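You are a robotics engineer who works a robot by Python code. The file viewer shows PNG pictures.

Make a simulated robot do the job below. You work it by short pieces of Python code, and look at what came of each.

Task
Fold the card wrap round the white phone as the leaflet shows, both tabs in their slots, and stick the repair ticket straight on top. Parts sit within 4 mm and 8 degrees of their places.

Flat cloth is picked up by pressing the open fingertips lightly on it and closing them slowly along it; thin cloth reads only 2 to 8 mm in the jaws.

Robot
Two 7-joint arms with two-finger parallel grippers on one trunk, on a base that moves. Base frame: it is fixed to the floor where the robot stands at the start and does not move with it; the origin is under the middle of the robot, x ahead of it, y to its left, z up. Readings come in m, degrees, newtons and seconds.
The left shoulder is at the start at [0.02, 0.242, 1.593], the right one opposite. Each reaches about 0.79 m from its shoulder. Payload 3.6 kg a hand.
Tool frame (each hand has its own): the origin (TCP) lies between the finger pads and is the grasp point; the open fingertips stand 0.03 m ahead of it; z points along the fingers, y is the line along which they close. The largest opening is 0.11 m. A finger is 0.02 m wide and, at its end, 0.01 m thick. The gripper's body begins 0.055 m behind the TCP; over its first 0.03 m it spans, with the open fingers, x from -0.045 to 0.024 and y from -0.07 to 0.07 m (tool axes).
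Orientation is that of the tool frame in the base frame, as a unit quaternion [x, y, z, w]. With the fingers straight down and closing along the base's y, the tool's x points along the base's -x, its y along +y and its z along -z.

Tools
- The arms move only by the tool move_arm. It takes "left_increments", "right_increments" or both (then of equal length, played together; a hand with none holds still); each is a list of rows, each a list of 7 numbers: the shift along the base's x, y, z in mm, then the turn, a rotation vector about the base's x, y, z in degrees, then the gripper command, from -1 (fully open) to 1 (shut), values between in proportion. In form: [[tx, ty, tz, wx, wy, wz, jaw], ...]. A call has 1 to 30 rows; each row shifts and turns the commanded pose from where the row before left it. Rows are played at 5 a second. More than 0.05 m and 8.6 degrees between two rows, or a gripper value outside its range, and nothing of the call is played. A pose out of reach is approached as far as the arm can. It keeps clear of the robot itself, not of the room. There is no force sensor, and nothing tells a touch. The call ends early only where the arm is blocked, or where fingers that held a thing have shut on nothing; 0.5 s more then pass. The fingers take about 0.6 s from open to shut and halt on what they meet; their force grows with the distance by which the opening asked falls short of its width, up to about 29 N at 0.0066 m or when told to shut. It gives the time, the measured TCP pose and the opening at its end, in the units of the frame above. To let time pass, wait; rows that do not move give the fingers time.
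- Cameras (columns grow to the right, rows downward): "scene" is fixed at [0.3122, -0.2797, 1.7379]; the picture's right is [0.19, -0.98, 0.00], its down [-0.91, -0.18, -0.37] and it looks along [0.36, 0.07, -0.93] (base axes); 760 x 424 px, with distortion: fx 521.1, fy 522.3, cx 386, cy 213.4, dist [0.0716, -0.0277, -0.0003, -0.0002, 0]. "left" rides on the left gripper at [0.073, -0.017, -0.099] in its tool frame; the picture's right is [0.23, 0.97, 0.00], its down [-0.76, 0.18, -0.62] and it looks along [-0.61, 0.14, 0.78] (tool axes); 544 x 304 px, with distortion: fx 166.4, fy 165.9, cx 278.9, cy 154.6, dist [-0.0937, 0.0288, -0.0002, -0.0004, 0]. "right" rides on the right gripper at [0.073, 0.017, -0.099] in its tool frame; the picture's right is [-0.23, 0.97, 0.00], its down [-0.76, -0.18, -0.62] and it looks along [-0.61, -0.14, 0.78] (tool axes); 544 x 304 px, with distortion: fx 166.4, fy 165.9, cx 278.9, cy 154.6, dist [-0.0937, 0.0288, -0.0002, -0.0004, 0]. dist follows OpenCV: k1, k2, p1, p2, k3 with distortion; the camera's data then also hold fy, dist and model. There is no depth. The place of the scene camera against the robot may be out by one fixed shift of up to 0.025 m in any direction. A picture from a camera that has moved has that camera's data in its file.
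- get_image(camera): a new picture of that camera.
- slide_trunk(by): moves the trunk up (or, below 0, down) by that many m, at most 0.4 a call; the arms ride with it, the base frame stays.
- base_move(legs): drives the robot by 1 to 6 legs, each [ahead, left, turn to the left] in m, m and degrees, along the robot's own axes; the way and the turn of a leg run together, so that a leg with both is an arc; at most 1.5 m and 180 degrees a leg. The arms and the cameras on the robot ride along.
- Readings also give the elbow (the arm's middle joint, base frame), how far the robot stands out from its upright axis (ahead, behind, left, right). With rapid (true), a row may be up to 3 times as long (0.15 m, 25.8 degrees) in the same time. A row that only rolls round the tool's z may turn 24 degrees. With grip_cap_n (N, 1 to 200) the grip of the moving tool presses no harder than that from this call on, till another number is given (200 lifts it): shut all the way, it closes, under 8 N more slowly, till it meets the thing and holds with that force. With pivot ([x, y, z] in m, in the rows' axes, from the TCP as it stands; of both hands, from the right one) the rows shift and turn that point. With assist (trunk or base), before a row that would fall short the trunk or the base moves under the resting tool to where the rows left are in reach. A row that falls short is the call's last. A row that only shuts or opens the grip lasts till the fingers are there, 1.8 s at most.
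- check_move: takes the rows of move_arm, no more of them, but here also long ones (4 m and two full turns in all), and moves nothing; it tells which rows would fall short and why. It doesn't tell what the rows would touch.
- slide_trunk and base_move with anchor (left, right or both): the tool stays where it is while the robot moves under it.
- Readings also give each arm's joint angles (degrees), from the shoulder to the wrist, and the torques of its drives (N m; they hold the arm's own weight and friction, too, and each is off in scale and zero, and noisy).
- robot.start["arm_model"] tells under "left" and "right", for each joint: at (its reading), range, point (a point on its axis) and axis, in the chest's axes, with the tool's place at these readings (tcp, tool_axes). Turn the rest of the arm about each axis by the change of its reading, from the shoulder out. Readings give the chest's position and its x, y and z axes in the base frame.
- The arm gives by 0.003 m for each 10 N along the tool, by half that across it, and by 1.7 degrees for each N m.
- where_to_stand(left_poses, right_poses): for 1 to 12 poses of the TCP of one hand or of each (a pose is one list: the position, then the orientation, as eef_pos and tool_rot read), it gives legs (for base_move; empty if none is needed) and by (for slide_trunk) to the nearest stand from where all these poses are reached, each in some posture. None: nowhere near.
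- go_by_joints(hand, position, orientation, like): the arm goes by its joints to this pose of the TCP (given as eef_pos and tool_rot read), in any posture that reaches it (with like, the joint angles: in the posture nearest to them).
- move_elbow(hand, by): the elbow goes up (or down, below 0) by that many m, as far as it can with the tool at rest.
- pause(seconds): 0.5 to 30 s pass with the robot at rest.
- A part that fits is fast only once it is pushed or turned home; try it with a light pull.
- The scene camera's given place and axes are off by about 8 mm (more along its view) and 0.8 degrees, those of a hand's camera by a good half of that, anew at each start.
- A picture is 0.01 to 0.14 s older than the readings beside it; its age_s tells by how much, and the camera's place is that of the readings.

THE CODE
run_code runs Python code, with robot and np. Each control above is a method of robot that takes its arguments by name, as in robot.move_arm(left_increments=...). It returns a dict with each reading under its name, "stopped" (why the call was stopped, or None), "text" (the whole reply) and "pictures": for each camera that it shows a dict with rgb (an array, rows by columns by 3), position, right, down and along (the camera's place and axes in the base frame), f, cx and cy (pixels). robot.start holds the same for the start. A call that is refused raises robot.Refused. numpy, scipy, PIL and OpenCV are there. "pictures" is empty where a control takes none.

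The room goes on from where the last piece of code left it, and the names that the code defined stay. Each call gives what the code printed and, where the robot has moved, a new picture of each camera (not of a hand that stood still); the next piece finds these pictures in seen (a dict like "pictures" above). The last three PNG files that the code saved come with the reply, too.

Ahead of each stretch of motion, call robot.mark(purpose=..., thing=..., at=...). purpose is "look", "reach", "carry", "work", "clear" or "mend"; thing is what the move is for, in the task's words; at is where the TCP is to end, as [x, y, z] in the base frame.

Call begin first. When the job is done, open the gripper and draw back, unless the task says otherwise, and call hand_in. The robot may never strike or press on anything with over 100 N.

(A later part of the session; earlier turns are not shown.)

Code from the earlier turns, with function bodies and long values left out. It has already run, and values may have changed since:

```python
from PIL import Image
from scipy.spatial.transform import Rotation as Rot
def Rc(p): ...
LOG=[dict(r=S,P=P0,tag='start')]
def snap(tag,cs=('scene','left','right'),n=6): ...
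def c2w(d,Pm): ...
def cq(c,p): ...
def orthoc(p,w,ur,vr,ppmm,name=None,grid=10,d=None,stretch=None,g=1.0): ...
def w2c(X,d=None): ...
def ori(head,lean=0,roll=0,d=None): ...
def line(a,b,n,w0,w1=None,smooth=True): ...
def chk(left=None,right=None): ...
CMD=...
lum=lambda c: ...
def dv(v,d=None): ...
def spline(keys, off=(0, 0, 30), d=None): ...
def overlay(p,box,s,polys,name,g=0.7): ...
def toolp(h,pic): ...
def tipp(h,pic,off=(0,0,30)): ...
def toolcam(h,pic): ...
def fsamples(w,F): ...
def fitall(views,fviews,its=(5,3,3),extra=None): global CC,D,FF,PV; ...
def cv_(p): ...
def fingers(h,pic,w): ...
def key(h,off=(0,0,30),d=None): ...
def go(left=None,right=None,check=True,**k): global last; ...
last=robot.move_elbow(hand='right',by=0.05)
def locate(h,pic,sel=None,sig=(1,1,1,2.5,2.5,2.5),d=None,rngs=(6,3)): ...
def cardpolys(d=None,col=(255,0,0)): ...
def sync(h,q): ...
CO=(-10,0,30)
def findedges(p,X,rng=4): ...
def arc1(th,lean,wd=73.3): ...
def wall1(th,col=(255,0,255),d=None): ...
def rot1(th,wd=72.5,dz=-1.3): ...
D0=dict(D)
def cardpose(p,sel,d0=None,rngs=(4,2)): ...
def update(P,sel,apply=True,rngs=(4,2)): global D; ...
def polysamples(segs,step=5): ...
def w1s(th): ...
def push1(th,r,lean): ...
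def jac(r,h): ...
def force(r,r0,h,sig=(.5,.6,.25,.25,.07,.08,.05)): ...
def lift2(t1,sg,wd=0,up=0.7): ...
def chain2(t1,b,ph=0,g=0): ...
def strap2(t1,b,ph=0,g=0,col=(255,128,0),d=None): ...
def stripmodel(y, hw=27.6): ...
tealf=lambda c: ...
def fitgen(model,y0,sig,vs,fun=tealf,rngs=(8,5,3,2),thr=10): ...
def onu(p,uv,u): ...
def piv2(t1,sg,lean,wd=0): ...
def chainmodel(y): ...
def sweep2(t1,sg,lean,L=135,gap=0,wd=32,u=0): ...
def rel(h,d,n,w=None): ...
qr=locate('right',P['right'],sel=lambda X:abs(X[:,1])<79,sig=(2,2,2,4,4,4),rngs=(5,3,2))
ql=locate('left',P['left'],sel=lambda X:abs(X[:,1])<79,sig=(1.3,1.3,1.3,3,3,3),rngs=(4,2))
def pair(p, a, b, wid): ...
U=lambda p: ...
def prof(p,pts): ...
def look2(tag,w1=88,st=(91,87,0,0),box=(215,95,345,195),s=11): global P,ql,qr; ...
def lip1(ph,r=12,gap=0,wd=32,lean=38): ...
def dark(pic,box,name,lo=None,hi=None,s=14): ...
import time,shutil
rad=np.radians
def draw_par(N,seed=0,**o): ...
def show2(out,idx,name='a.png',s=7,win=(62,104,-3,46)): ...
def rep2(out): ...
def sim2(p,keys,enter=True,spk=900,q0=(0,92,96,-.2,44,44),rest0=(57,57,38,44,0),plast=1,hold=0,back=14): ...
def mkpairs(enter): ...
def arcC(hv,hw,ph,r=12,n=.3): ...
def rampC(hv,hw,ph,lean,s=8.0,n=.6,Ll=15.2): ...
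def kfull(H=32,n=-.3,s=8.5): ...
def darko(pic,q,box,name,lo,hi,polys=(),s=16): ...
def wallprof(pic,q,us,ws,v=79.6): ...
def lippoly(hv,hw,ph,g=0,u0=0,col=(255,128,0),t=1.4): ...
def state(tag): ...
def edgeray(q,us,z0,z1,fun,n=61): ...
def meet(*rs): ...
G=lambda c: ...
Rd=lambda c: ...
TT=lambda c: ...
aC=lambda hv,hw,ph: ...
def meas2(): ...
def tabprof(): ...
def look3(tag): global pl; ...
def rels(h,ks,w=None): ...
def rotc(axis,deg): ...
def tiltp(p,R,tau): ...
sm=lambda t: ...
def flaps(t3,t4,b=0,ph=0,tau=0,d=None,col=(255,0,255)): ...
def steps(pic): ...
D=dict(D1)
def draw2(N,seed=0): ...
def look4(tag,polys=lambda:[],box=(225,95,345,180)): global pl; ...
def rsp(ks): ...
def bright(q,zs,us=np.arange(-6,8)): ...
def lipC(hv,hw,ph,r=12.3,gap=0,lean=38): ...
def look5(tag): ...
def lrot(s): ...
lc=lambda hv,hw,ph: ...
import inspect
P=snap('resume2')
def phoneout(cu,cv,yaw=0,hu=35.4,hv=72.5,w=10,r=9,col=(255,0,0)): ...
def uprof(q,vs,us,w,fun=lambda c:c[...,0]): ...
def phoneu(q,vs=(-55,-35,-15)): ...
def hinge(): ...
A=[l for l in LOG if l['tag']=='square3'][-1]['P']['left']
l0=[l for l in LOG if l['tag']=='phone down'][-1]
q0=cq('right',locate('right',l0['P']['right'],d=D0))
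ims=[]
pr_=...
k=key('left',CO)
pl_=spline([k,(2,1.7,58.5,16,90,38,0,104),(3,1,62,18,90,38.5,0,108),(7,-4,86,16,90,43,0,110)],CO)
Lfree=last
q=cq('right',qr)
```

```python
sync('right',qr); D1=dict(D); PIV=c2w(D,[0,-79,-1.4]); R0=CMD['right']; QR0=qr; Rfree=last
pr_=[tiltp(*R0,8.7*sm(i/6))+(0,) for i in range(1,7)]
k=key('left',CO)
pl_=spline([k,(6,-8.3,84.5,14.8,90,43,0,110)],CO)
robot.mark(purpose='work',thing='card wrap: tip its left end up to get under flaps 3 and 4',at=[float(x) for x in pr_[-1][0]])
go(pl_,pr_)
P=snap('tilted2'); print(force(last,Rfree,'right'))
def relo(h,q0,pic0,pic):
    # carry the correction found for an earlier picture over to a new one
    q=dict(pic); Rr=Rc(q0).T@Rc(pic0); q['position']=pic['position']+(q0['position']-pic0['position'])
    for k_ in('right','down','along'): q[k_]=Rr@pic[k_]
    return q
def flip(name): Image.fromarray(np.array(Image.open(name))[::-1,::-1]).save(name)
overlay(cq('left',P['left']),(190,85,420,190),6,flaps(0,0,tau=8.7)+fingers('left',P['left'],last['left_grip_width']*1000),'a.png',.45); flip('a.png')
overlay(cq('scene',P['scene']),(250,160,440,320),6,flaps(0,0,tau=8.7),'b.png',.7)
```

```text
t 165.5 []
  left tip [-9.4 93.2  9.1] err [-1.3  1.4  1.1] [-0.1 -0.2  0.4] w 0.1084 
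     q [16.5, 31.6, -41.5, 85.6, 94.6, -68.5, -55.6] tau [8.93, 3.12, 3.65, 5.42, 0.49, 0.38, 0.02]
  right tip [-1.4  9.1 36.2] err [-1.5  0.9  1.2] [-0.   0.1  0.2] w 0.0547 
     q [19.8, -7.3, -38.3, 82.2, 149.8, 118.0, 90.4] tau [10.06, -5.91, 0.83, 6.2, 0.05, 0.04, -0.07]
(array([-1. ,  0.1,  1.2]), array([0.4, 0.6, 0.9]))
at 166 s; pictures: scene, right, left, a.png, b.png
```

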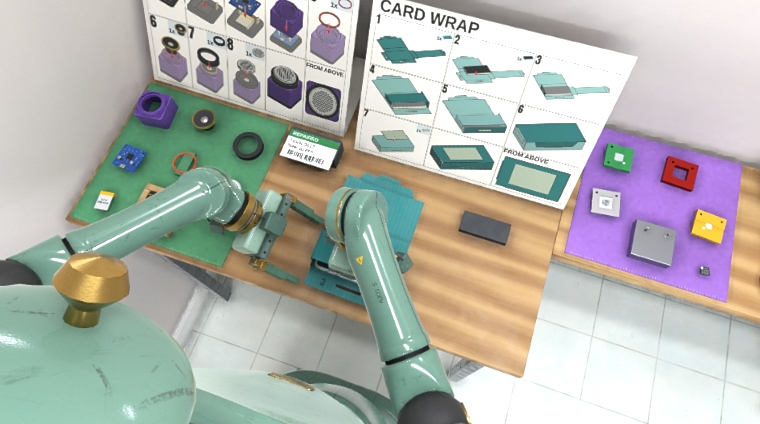

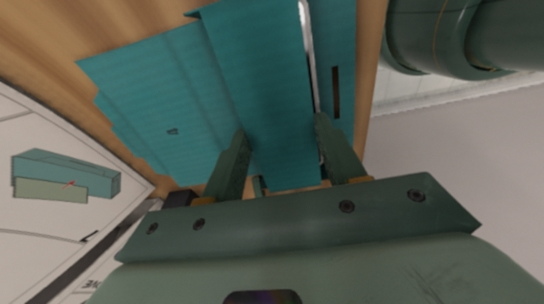

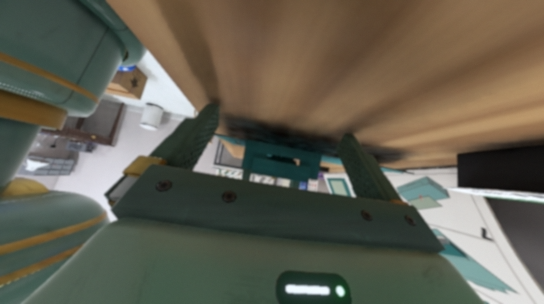

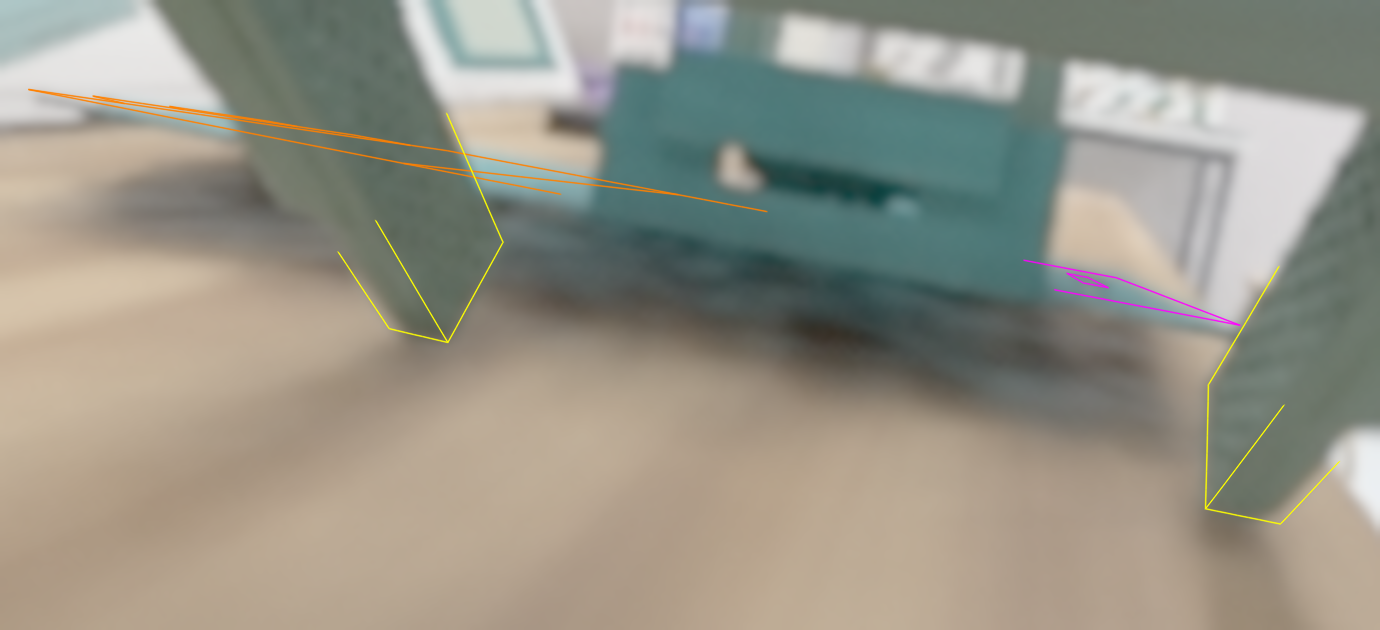

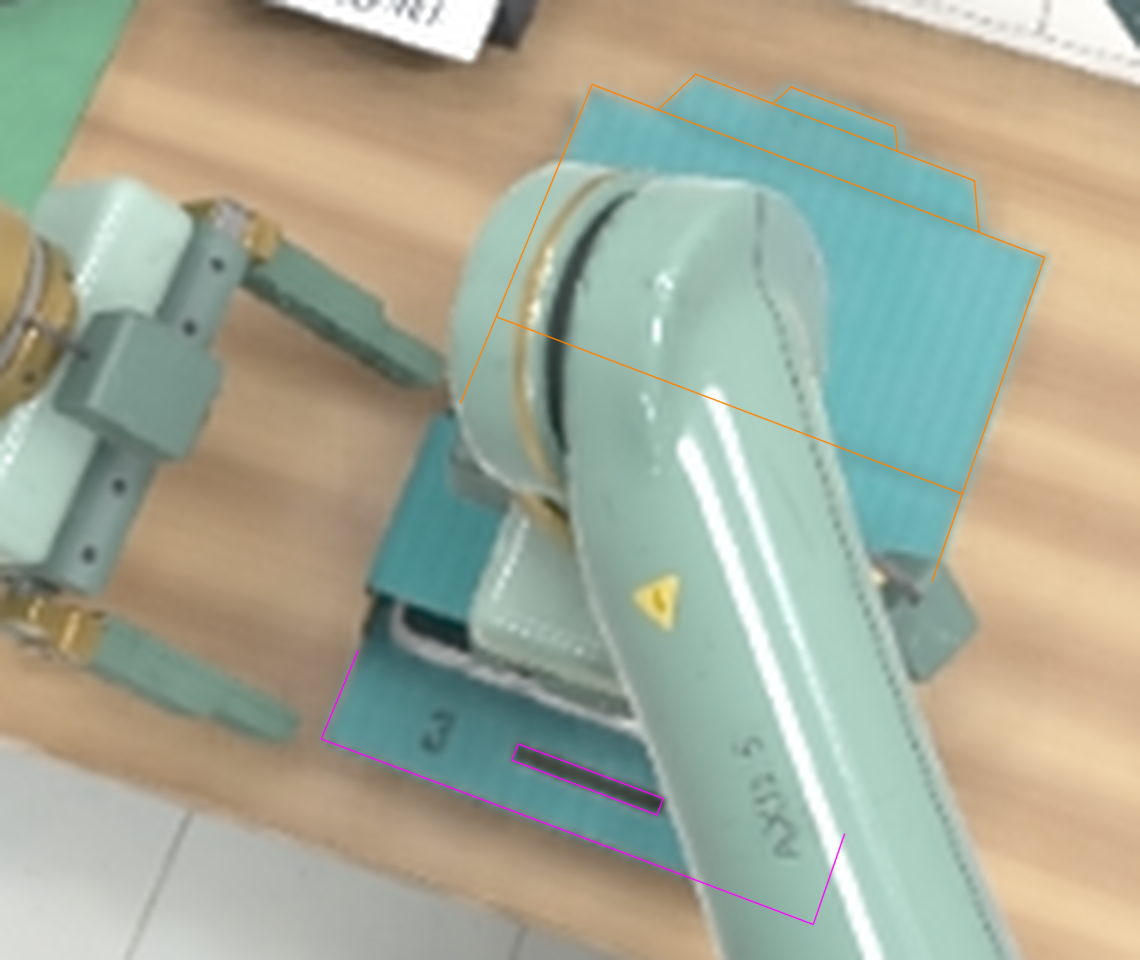

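```python
SK=12.5; LB=np.array([-0.6,-0.8,0.0])  # left actual minus CMD
def wrapw(X,tau): return PIV+rotc([1,0,0],tau)@(c2w(D1,X)-PIV)
def Kn(t,r=24.0): t=rad(t); return complex(-41.2-r*np.cos(t)-.7*np.sin(t),-.7+r*np.sin(t)-.7*np.cos(t))
def Kf(t,r=25.0): t=rad(t); return complex(41.2+r*np.cos(t)+.7*np.sin(t),-.7+r*np.sin(t)-.7*np.cos(t))
def lpose(kn,kf,tau,lean=43,vk=77.5):
    g=abs(kf-kn); ro=-np.degrees(np.angle(kf-kn))
    ax=rotc([1,0,0],tau)@dv([0,1,0])*1000
    R=Rot.from_rotvec(ax*rad(ro)).as_matrix()@ori(90,lean,0,D1)
    p=wrapw([kn.real,vk,kn.imag],tau)-R@np.array([-10,-g/2,30-SK])/1000-dv(LB)
    return p,R,g
TA=9.3
def far_from(kn,wf): return complex(kn.real+np.sqrt(108.4**2-(kn.imag-wf)**2),wf)
p0=lpose(Kn(0)-0.7j,far_from(Kn(0),-2.6),TA)
pl_=line(CMD['left'],p0[:2],4,110)
for i in range(1,11):
    s=sm(i/10); kn=Kn(92*s); pl_.append(lpose(kn,far_from(kn,-2.2+3.2*s),TA)[:2]+(110,))
pr_=[tiltp(*R0,8.7+0.9*min(1,i/2))+(0,) for i in range(1,3)]
for p,R,w in pl_: print([w2c(p+R@np.array(o)/1000,D1).round(1).tolist() for o in((-10,-54.2,30),(10,64,30),(10,-64,30),(73,-17,-99),(24,70,-55))])
chk(pl_,pr_)
```

```text
[[-62.9, 81.3, 14.7], [55.3, 95.9, 0.9], [-72.7, 95.9, 1.0], [-25.7, 230.0, 52.4], [61.3, 164.1, 53.5]]
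[[-63.6, 76.2, 14.4], [54.6, 90.8, 0.5], [-73.4, 90.8, 0.8], [-26.3, 224.9, 52.1], [60.7, 159.0, 53.1]]
[[-64.2, 71.1, 14.2], [53.9, 85.8, 0.1], [-74.1, 85.7, 0.6], [-27.0, 219.8, 51.8], [60.1, 154.0, 52.7]]
[[-64.6, 67.8, 14.1], [53.5, 82.5, -0.1], [-74.5, 82.5, 0.5], [-27.4, 216.5, 51.6], [59.7, 150.8, 52.5]]
[[-64.8, 67.4, 16.9], [53.0, 82.5, 0.3], [-75.0, 81.9, 3.5], [-27.2, 216.2, 53.7], [60.0, 150.7, 52.7]]
[[-64.5, 66.8, 20.1], [52.6, 82.5, 0.3], [-75.2, 81.4, 7.0], [-26.7, 215.8, 55.9], [60.8, 150.8, 52.5]]
[[-63.6, 66.2, 24.1], [52.7, 82.5, 0.4], [-74.8, 80.7, 11.3], [-25.4, 215.4, 58.6], [62.3, 150.8, 52.3]]
[[-61.8, 65.5, 28.2], [53.6, 82.4, 0.5], [-73.4, 79.9, 15.9], [-23.3, 214.9, 61.4], [64.5, 150.8, 52.1]]
[[-59.0, 64.9, 32.1], [55.4, 82.4, 0.7], [-71.1, 79.2, 20.1], [-20.2, 214.5, 64.0], [67.6, 150.9, 51.9]]
[[-55.3, 64.4, 35.2], [58.1, 82.4, 0.9], [-67.8, 78.7, 23.6], [-16.4, 214.2, 66.2], [71.3, 150.9, 51.8]]
[[-51.3, 64.0, 37.5], [61.5, 82.3, 1.2], [-64.1, 78.3, 26.0], [-12.3, 213.9, 67.7], [75.4, 150.9, 51.9]]
[[-47.5, 63.8, 38.7], [65.0, 82.3, 1.5], [-60.3, 78.0, 27.4], [-8.4, 213.7, 68.7], [79.2, 150.8, 52.1]]
[[-44.2, 63.7, 39.2], [68.1, 82.2, 1.8], [-57.1, 78.0, 27.9], [-5.1, 213.7, 69.1], [82.5, 150.8, 52.3]]
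[[-42.0, 63.7, 39.3], [70.4, 82.2, 2.0], [-54.9, 77.9, 28.0], [-2.9, 213.7, 69.2], [84.7, 150.8, 52.5]]
every row is in reach
at 166 s; pictures: scene
```

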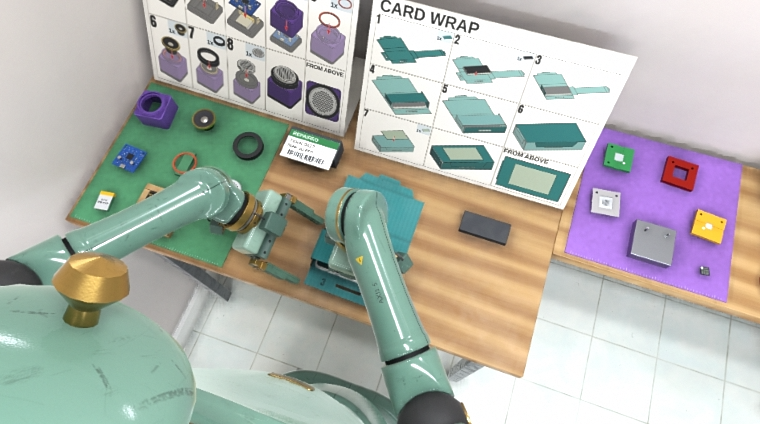

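```python
LB=np.array([-0.6,-0.8,-0.5])
p0=lpose(Kn(0)-0.7j,far_from(Kn(0),-2.6),TA)
pl_=line(CMD['left'],p0[:2],4,110)
for i in range(1,11):
    s=sm(i/10); kn=Kn(92*s); pl_.append(lpose(kn,far_from(kn,-2.2+3.2*s),TA)[:2]+(110,))
robot.mark(purpose='work',thing='card wrap: fold wall 3 up',at=[float(x) for x in pl_[-1][0]])
try: go(pl_,pr_)
except RuntimeError as e: print(e)
P=snap('w3 up'); print(force(last,Rfree,'right')[0],force(last,Lfree,'left')[0])
def rigid(pic):
    # right camera as fixed to the wrap (for overlays with tau=0)
    q=dict(cq('right',QR0)); q['rgb']=pic['rgb']; return q
overlay(cq('left',P['left']),(190,85,420,190),6,flaps(90,5,tau=TA)+fingers('left',P['left'],last['left_grip_width']*1000),'a.png',.45); flip('a.png')
overlay(cq('scene',P['scene']),(250,160,440,320),6,flaps(90,5,tau=TA),'b.png',.7)
overlay(rigid(P['right']),(60,0,400,210),4,flaps(90,5),'c.png',.7)
```

```text
t 168.6 []
  left tip [ 8.  73.1 21.8] err [-1.4  0.4 -0.5] [-0.3  0.  -0.1] w 0.1088 
     q [25.8, 27.1, -45.4, 76.7, 103.4, -78.7, -44.5] tau [12.27, 0.94, 4.49, 5.36, 0.78, 1.0, 0.14]
  right tip [-0.9  6.8 37.8] err [-0.9 -0.8  1.5] [-0.2  0.3 -0.2] w 0.0547 
     q [19.5, -6.8, -37.5, 83.1, 150.5, 118.1, 89.8] tau [8.83, -7.12, -0.42, 5.65, 0.61, 0.62, -0.13]
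[-4.   1.5  0.5] [ 2.7 -1.8  1.1]
at 169 s; pictures: scene, right, left, a.png, b.png, c.png
```

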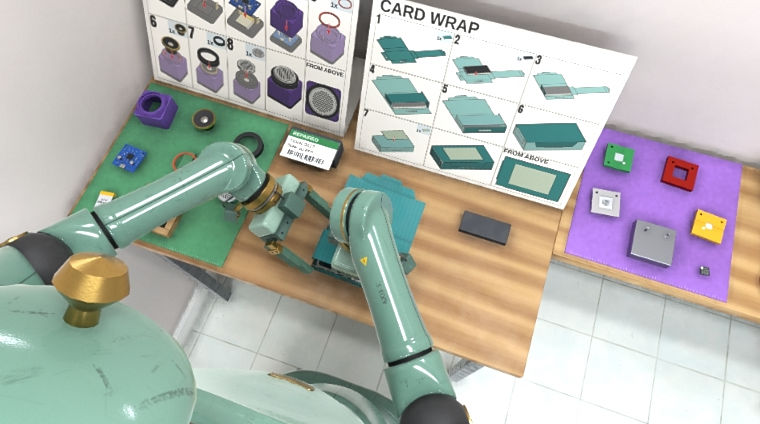

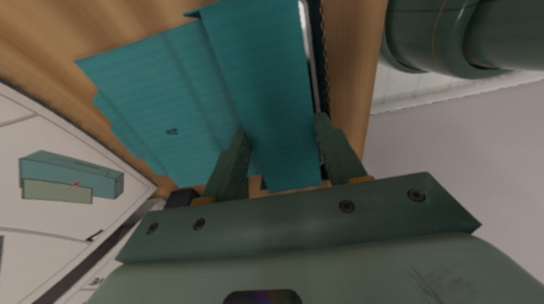

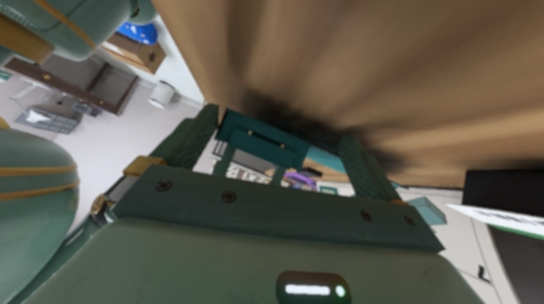

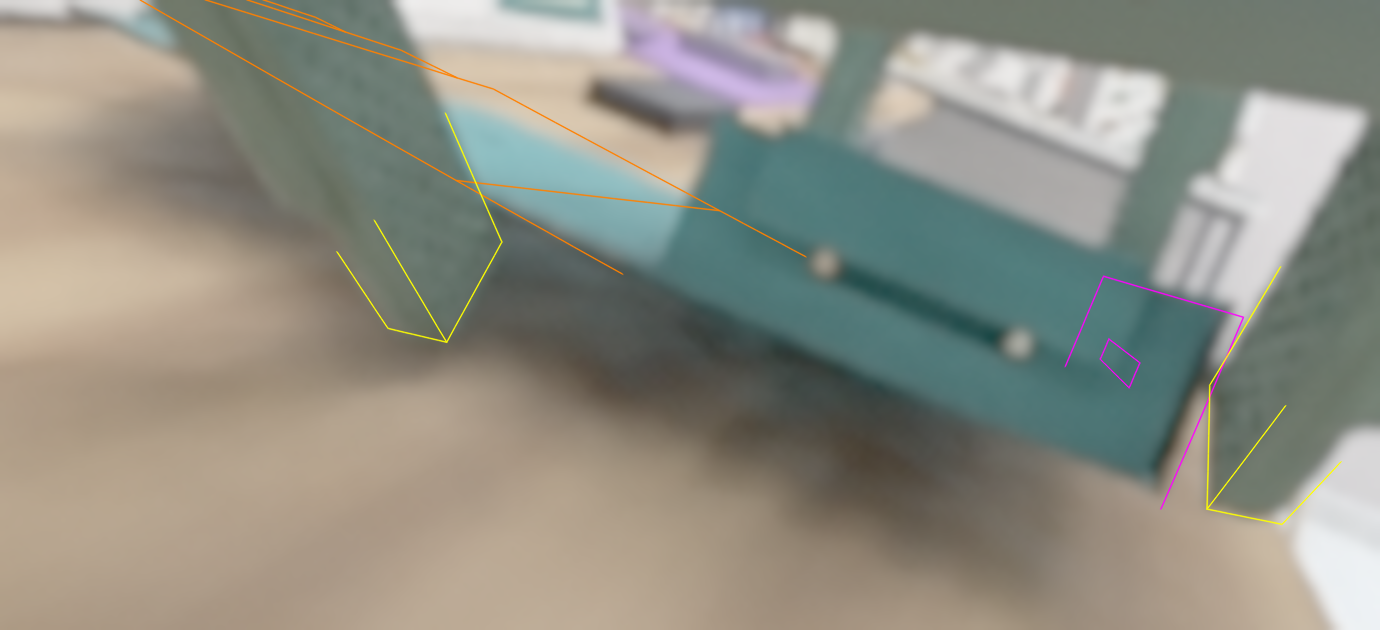

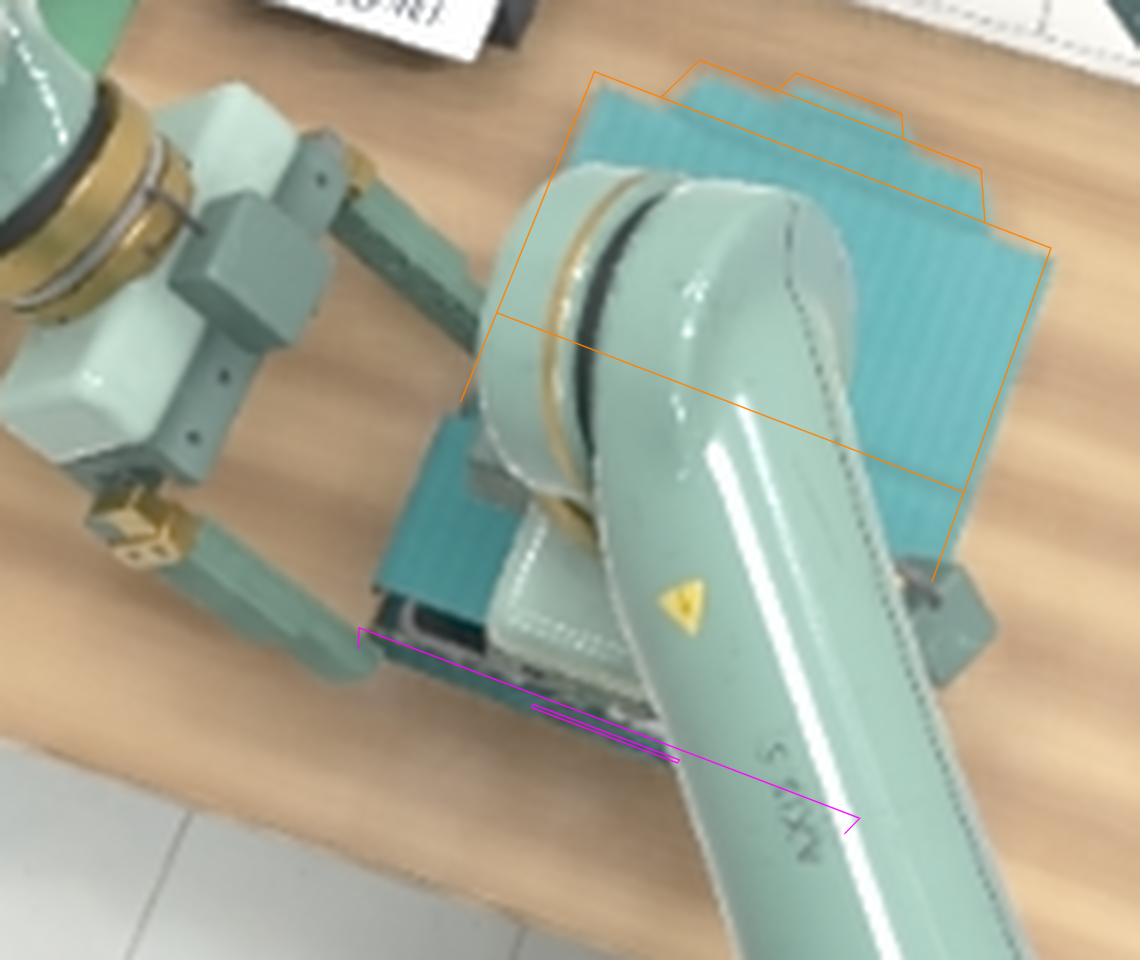

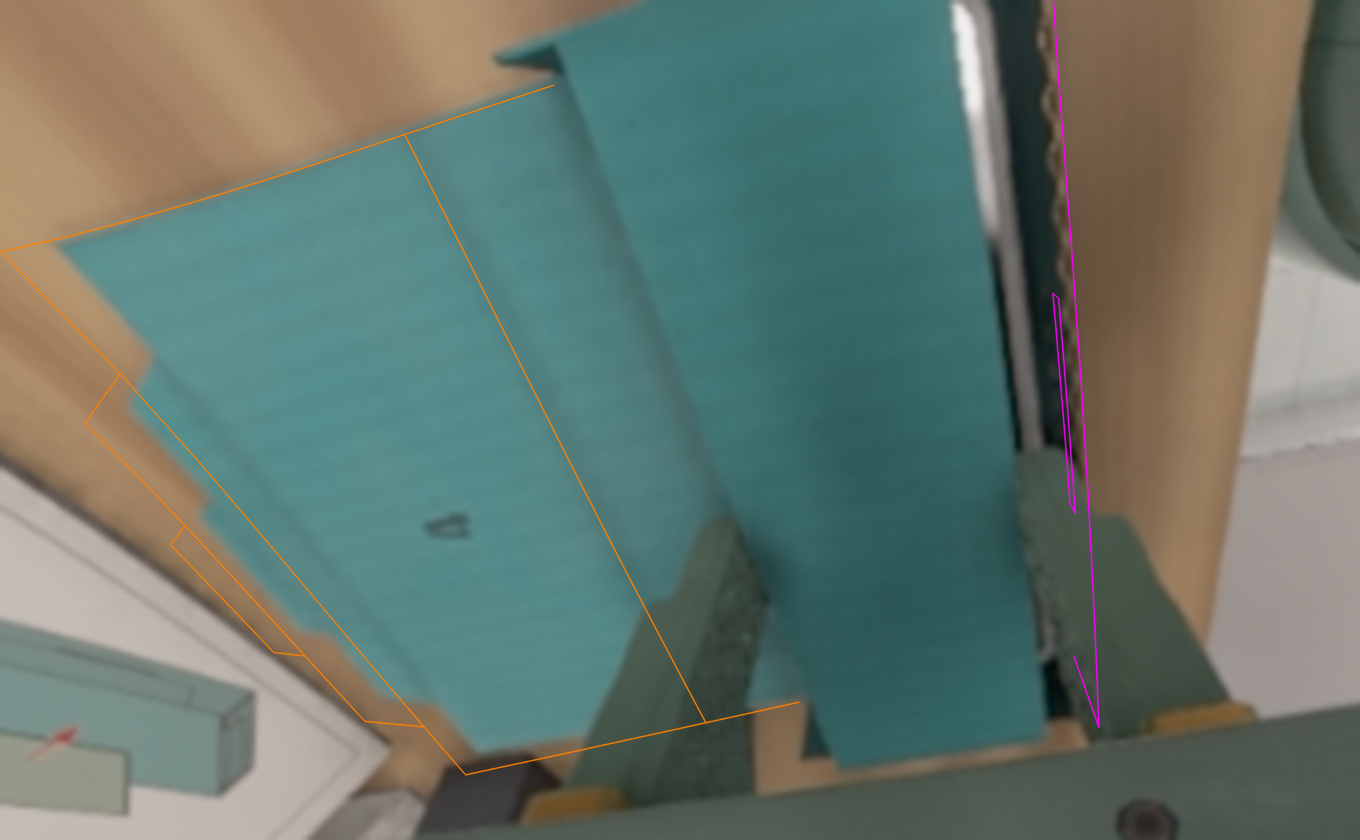

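```python
N=11; pl_=[]; pr_=[]; gs=[]
kf0=far_from(Kn(92),1.0); r4=abs(kf0-(41.2-.7j)); t40=np.degrees(np.angle(kf0-(41.2-1.4j))); print(r4,t40)
for i in range(1,N+1):
    s=sm(i/N); t4=t40+(68-t40)*s
    hs=(np.sin(rad(t4))-np.sin(rad(t40)))/(np.sin(rad(68))-np.sin(rad(t40))); hs=hs**1.3
    tau=TA+(0.3-TA)*hs
    p,R,g=lpose(Kn(92-3*s),Kf(t4,r4-0.6*s),tau,vk=77.5-1.5*min(1,i/3))
    pl_.append((p,R)); gs.append(g); pr_.append(tiltp(*R0,9.6+(0.1-9.6)*hs)+(0,))
gl=[110 if g>107.5 else g for g in [110]+gs[:-1]]; gl[-1]=gs[-1]
pl_=[a+(g,) for a,g in zip(pl_,gl)]
for (p,R,w),g in zip(pl_,gs): print(round(w,1),[w2c(p+R@np.array(o)/1000,D1).round(1).tolist() for o in((-10,-g/2,30),(-10,g/2,30),(10,g/2+10,30),(10,-g/2-10,30))])
chk(pl_,pr_)
```

```text
23.877975640732384 5.754085799304696
110 [[-42.0, 63.4, 39.0], [64.0, 66.7, 18.3], [70.7, 81.6, 3.0], [-54.9, 77.7, 27.6]]
110 [[-42.0, 63.4, 37.4], [63.7, 66.2, 18.5], [70.8, 81.1, 3.3], [-54.6, 77.8, 25.8]]
107.4 [[-42.0, 63.6, 35.0], [63.2, 65.9, 18.4], [70.6, 80.7, 3.3], [-54.3, 78.0, 23.1]]
106.5 [[-42.0, 64.5, 32.1], [62.3, 66.1, 17.9], [70.1, 80.9, 3.1], [-53.9, 78.9, 19.9]]
105.2 [[-42.0, 65.4, 28.8], [61.0, 66.4, 17.2], [69.3, 81.1, 2.5], [-53.6, 79.9, 16.4]]
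103.6 [[-41.9, 66.2, 25.5], [59.4, 66.8, 16.3], [68.0, 81.5, 1.8], [-53.2, 80.7, 12.8]]
101.7 [[-41.9, 66.9, 22.4], [57.5, 67.2, 15.3], [66.4, 81.9, 1.0], [-52.9, 81.4, 9.5]]
99.7 [[-41.9, 67.4, 19.7], [55.5, 67.6, 14.4], [64.7, 82.2, 0.2], [-52.7, 82.0, 6.7]]
97.6 [[-41.9, 67.8, 17.7], [53.6, 67.8, 13.6], [63.0, 82.5, -0.4], [-52.5, 82.4, 4.5]]
95.7 [[-42.0, 68.0, 16.3], [52.0, 68.0, 13.1], [61.6, 82.7, -0.9], [-52.4, 82.6, 3.0]]
92.9 [[-42.0, 68.1, 15.5], [50.9, 68.2, 12.8], [60.5, 82.8, -1.1], [-52.4, 82.8, 2.1]]
every row is in reach
at 169 s; pictures: scene
```

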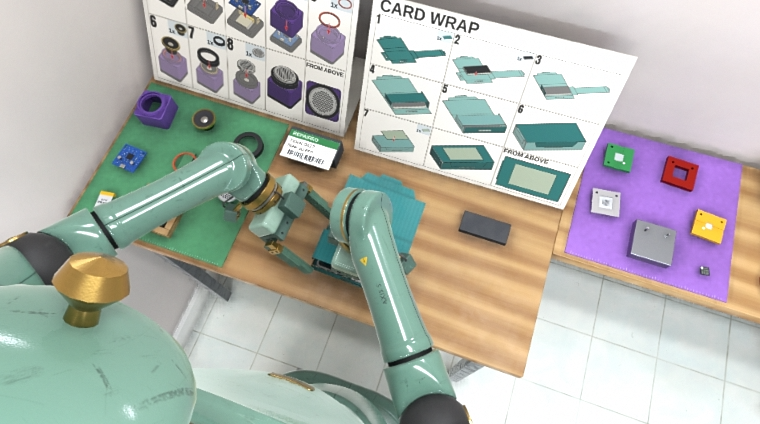

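```python
pl_=[]; pr_=[]; gs=[]
for i in range(1,N+1):
    s=sm(i/N); t4=t40+(67-t40)*s
    hs=(np.sin(rad(t4))-np.sin(rad(t40)))/(np.sin(rad(67))-np.sin(rad(t40))); hs=hs**1.4
    tau=TA+(0.4-TA)*hs
    p,R,g=lpose(Kn(92-3*s,24-0.6*s),Kf(t4,r4+1.9*s),tau,vk=77.5-1.5*min(1,i/3))
    pl_.append((p,R)); gs.append(g); pr_.append(tiltp(*R0,9.6+(0.0-9.6)*hs)+(0,))
gl=[110 if g>107.5 else g for g in [110]+gs[:-1]]; gl[-1]=gs[-1]
pl_=[a+(g,) for a,g in zip(pl_,gl)]
p,R,_=pl_[-1]; g=gs[-1]; print(np.round(gl,1),[w2c(p+R@np.array(o)/1000,D1).round(1).tolist() for o in((-10,-g/2,30),(-10,g/2,30),(10,g/2+10,30),(10,-g/2-10,30))])
robot.mark(purpose='work',thing='card wrap: fold wall 4 with the lid up',at=[float(x) for x in pl_[-1][0]])
try: go(pl_,pr_)
except RuntimeError as e: print(e)
P=snap('w4 up'); print(force(last,Rfree,'right')[0],force(last,Lfree,'left')[0])
overlay(cq('left',P['left']),(190,85,420,190),6,flaps(90,67)+wall1(90)+fingers('left',P['left'],last['left_grip_width']*1000),'a.png',.45); flip('a.png')
overlay(cq('scene',P['scene']),(250,160,440,320),6,flaps(90,67),'b.png',.7)
overlay(rigid(P['right']),(0,0,400,260),3,flaps(90,67),'c.png',.7)
```

```text
[110.  110.  110.  107.  106.  104.6 102.9 100.9  98.9  97.   94.2] [[-41.7, 68.1, 15.1], [52.5, 68.1, 15.2], [62.5, 82.7, 1.6], [-51.7, 82.7, 1.5]]
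t 171.2 []
  left tip [ 4.2 76.7  8.6] err [-1.2  1.2  0.3] [0.1 0.2 0.3] w 0.0943 
     q [19.5, 28.5, -42.9, 82.1, 93.8, -68.9, -54.7] tau [10.85, 1.01, 3.93, 6.05, 0.76, 0.71, -0.1]
  right tip [-0.7 12.7 22.1] err [-0.9  0.   0.6] [-0.2 -0.1 -0.2] w 0.0547 
     q [24.8, -9.0, -45.5, 73.4, 146.9, 119.4, 95.9] tau [10.23, -8.4, 0.45, 5.53, 0.33, 0.43, -0.21]
[-2.8  0.6  1.4] [ 1.  -1.7  1.2]
at 171 s; pictures: scene, right, left, a.png, b.png, c.png
```

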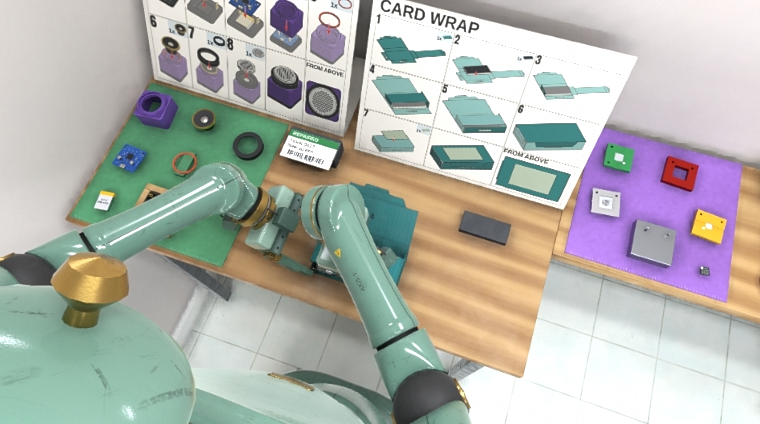

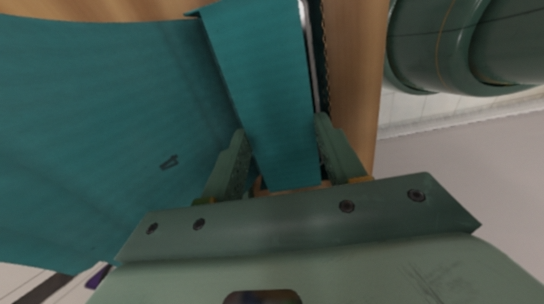

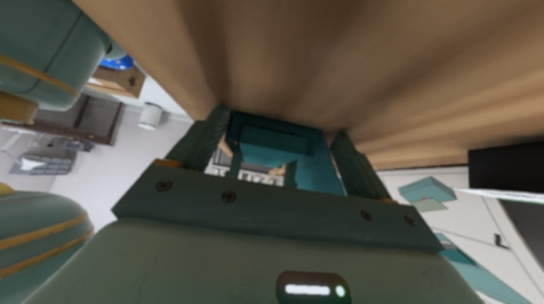

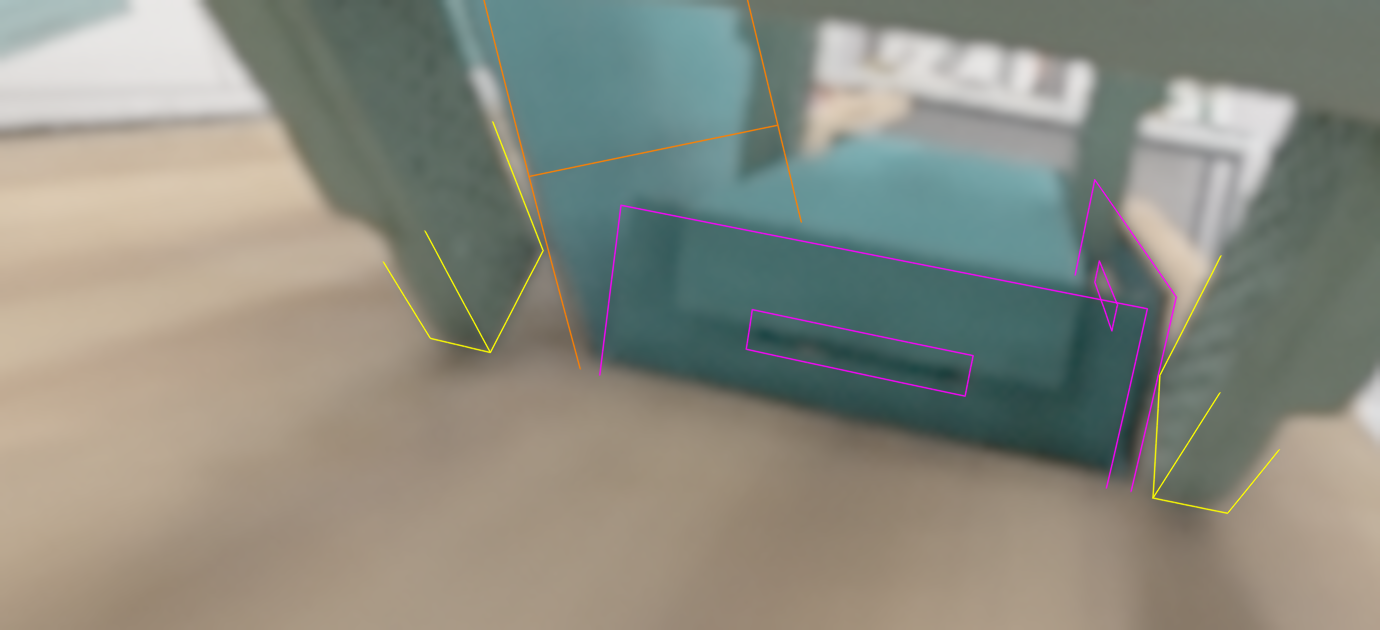

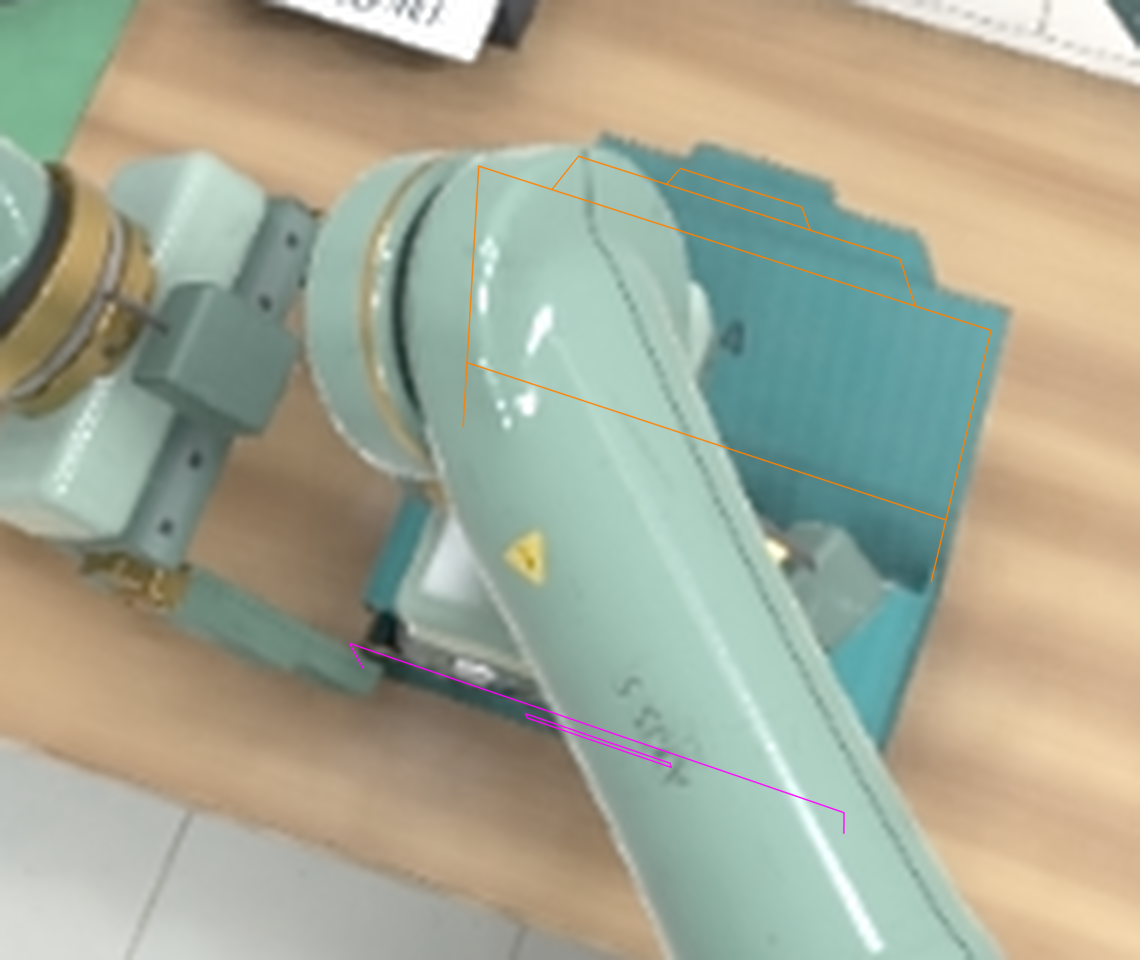

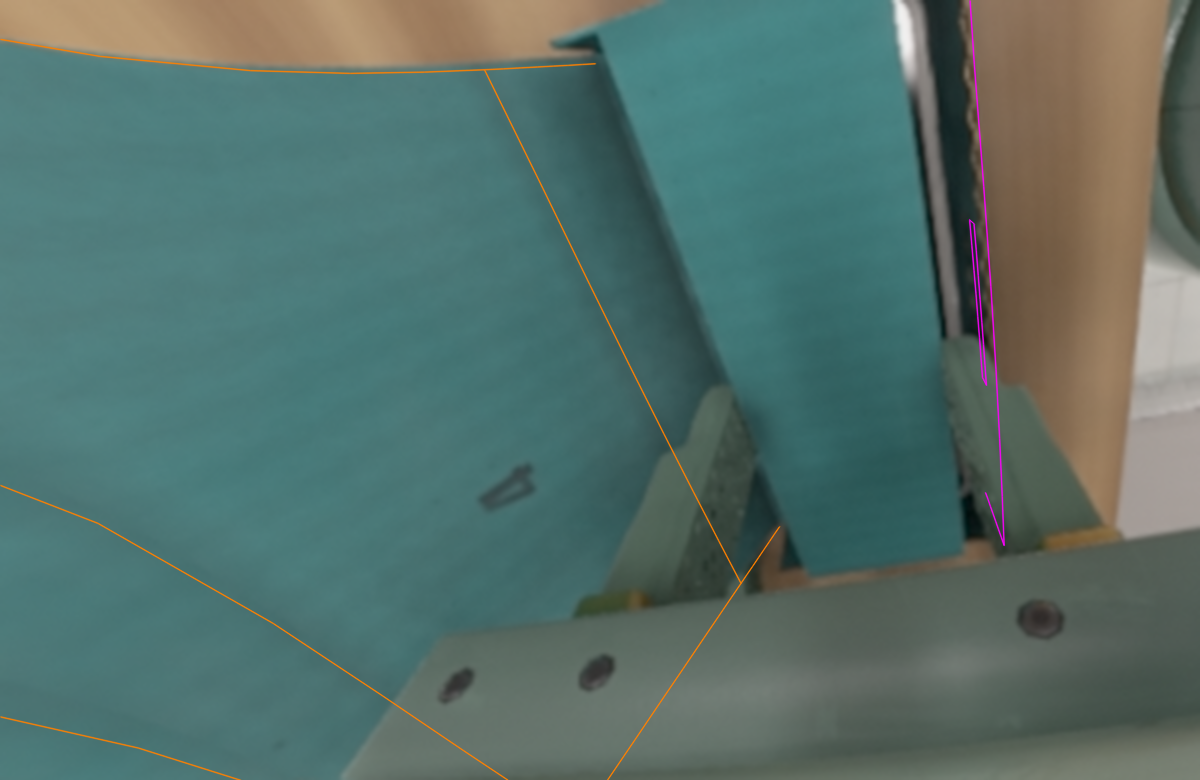

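```python
def chain4(t4,b=0,ph=0,g=0):
    p=[41.2-.7j]; an=0
    for t,L_ in((t4,30.1),(b,84.2),(ph,16.2),(g,7.7)): an+=rad(t); p.append(p[-1]+L_*np.exp(1j*an))
    return p
def mv(X,y):
    z=(X[...,0]+1j*X[...,1])*np.exp(1j*rad(y[2]))+y[0]+1j*y[1]; return np.stack([z.real,z.imag,X[...,2]],-1)
def g3(z,v): return [z.real,v,z.imag]
def lidsegs(c,sides=(1,-1),wall=True):
    S=[]; e=lambda i:g3((c[i+1]-c[i])/abs(c[i+1]-c[i]),0)
    for s in sides:
        if wall: S.append((g3(c[0],s*77.9),g3(c[1],s*77.9),[0,s,0],4))
        S+=[(g3(c[1],s*77.9),g3(c[2],s*77.9),[0,s,0],12),(g3(c[2],s*57),g3(c[2],s*77),e(1),5),(g3(c[2],s*55),g3(c[3],s*48),[0,s,0],3),(g3(c[3],s*25),g3(c[3],s*47),e(2),5)]
    S.append((g3(c[4],-18),g3(c[4],18),e(3),8)); return S
sq=cq('scene',P['scene'])
y=fitgen(lambda y:mv(polysamples(lidsegs(chain4(y[3]),(-1,))),y),[0,-2,0,62],[1,3,2,10],[sq],rngs=(4,3,2))
D2=dict(D); 
overlay(sq,(280,235,340,290),16,[(c2w(D,mv(w2c(X),y)),c) for X,c in flaps(92,y[3])+wall1(88)]+fingers('left',P['left'],94.3),'b.png',.7)
```

```text
[37] [ 0.  -2.8 -0.1 61.2] med 0.27
at 171 s; pictures: b.png
```

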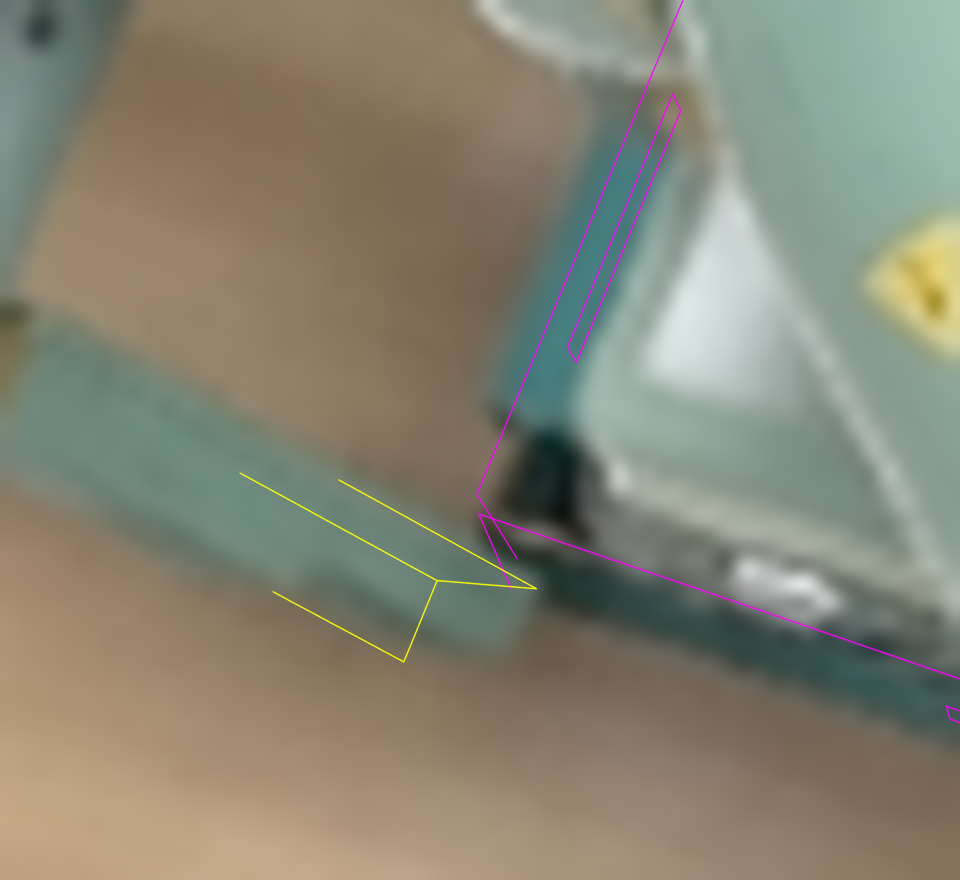

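```python
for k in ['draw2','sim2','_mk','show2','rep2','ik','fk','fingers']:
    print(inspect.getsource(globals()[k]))
import shutil,importlib
print(shutil.which('gcc'),shutil.which('cc'),importlib.util.find_spec('numba'))
```

```text
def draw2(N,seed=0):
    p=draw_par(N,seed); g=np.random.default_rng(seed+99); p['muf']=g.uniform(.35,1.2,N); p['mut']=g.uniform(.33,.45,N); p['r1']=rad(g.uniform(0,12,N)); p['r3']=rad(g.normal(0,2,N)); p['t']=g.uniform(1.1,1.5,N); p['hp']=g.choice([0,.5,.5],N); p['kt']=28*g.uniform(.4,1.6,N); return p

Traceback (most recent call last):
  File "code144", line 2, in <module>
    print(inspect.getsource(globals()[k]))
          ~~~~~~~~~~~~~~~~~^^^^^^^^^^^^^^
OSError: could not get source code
at 171 s; pictures: none, as the robot has not moved
```

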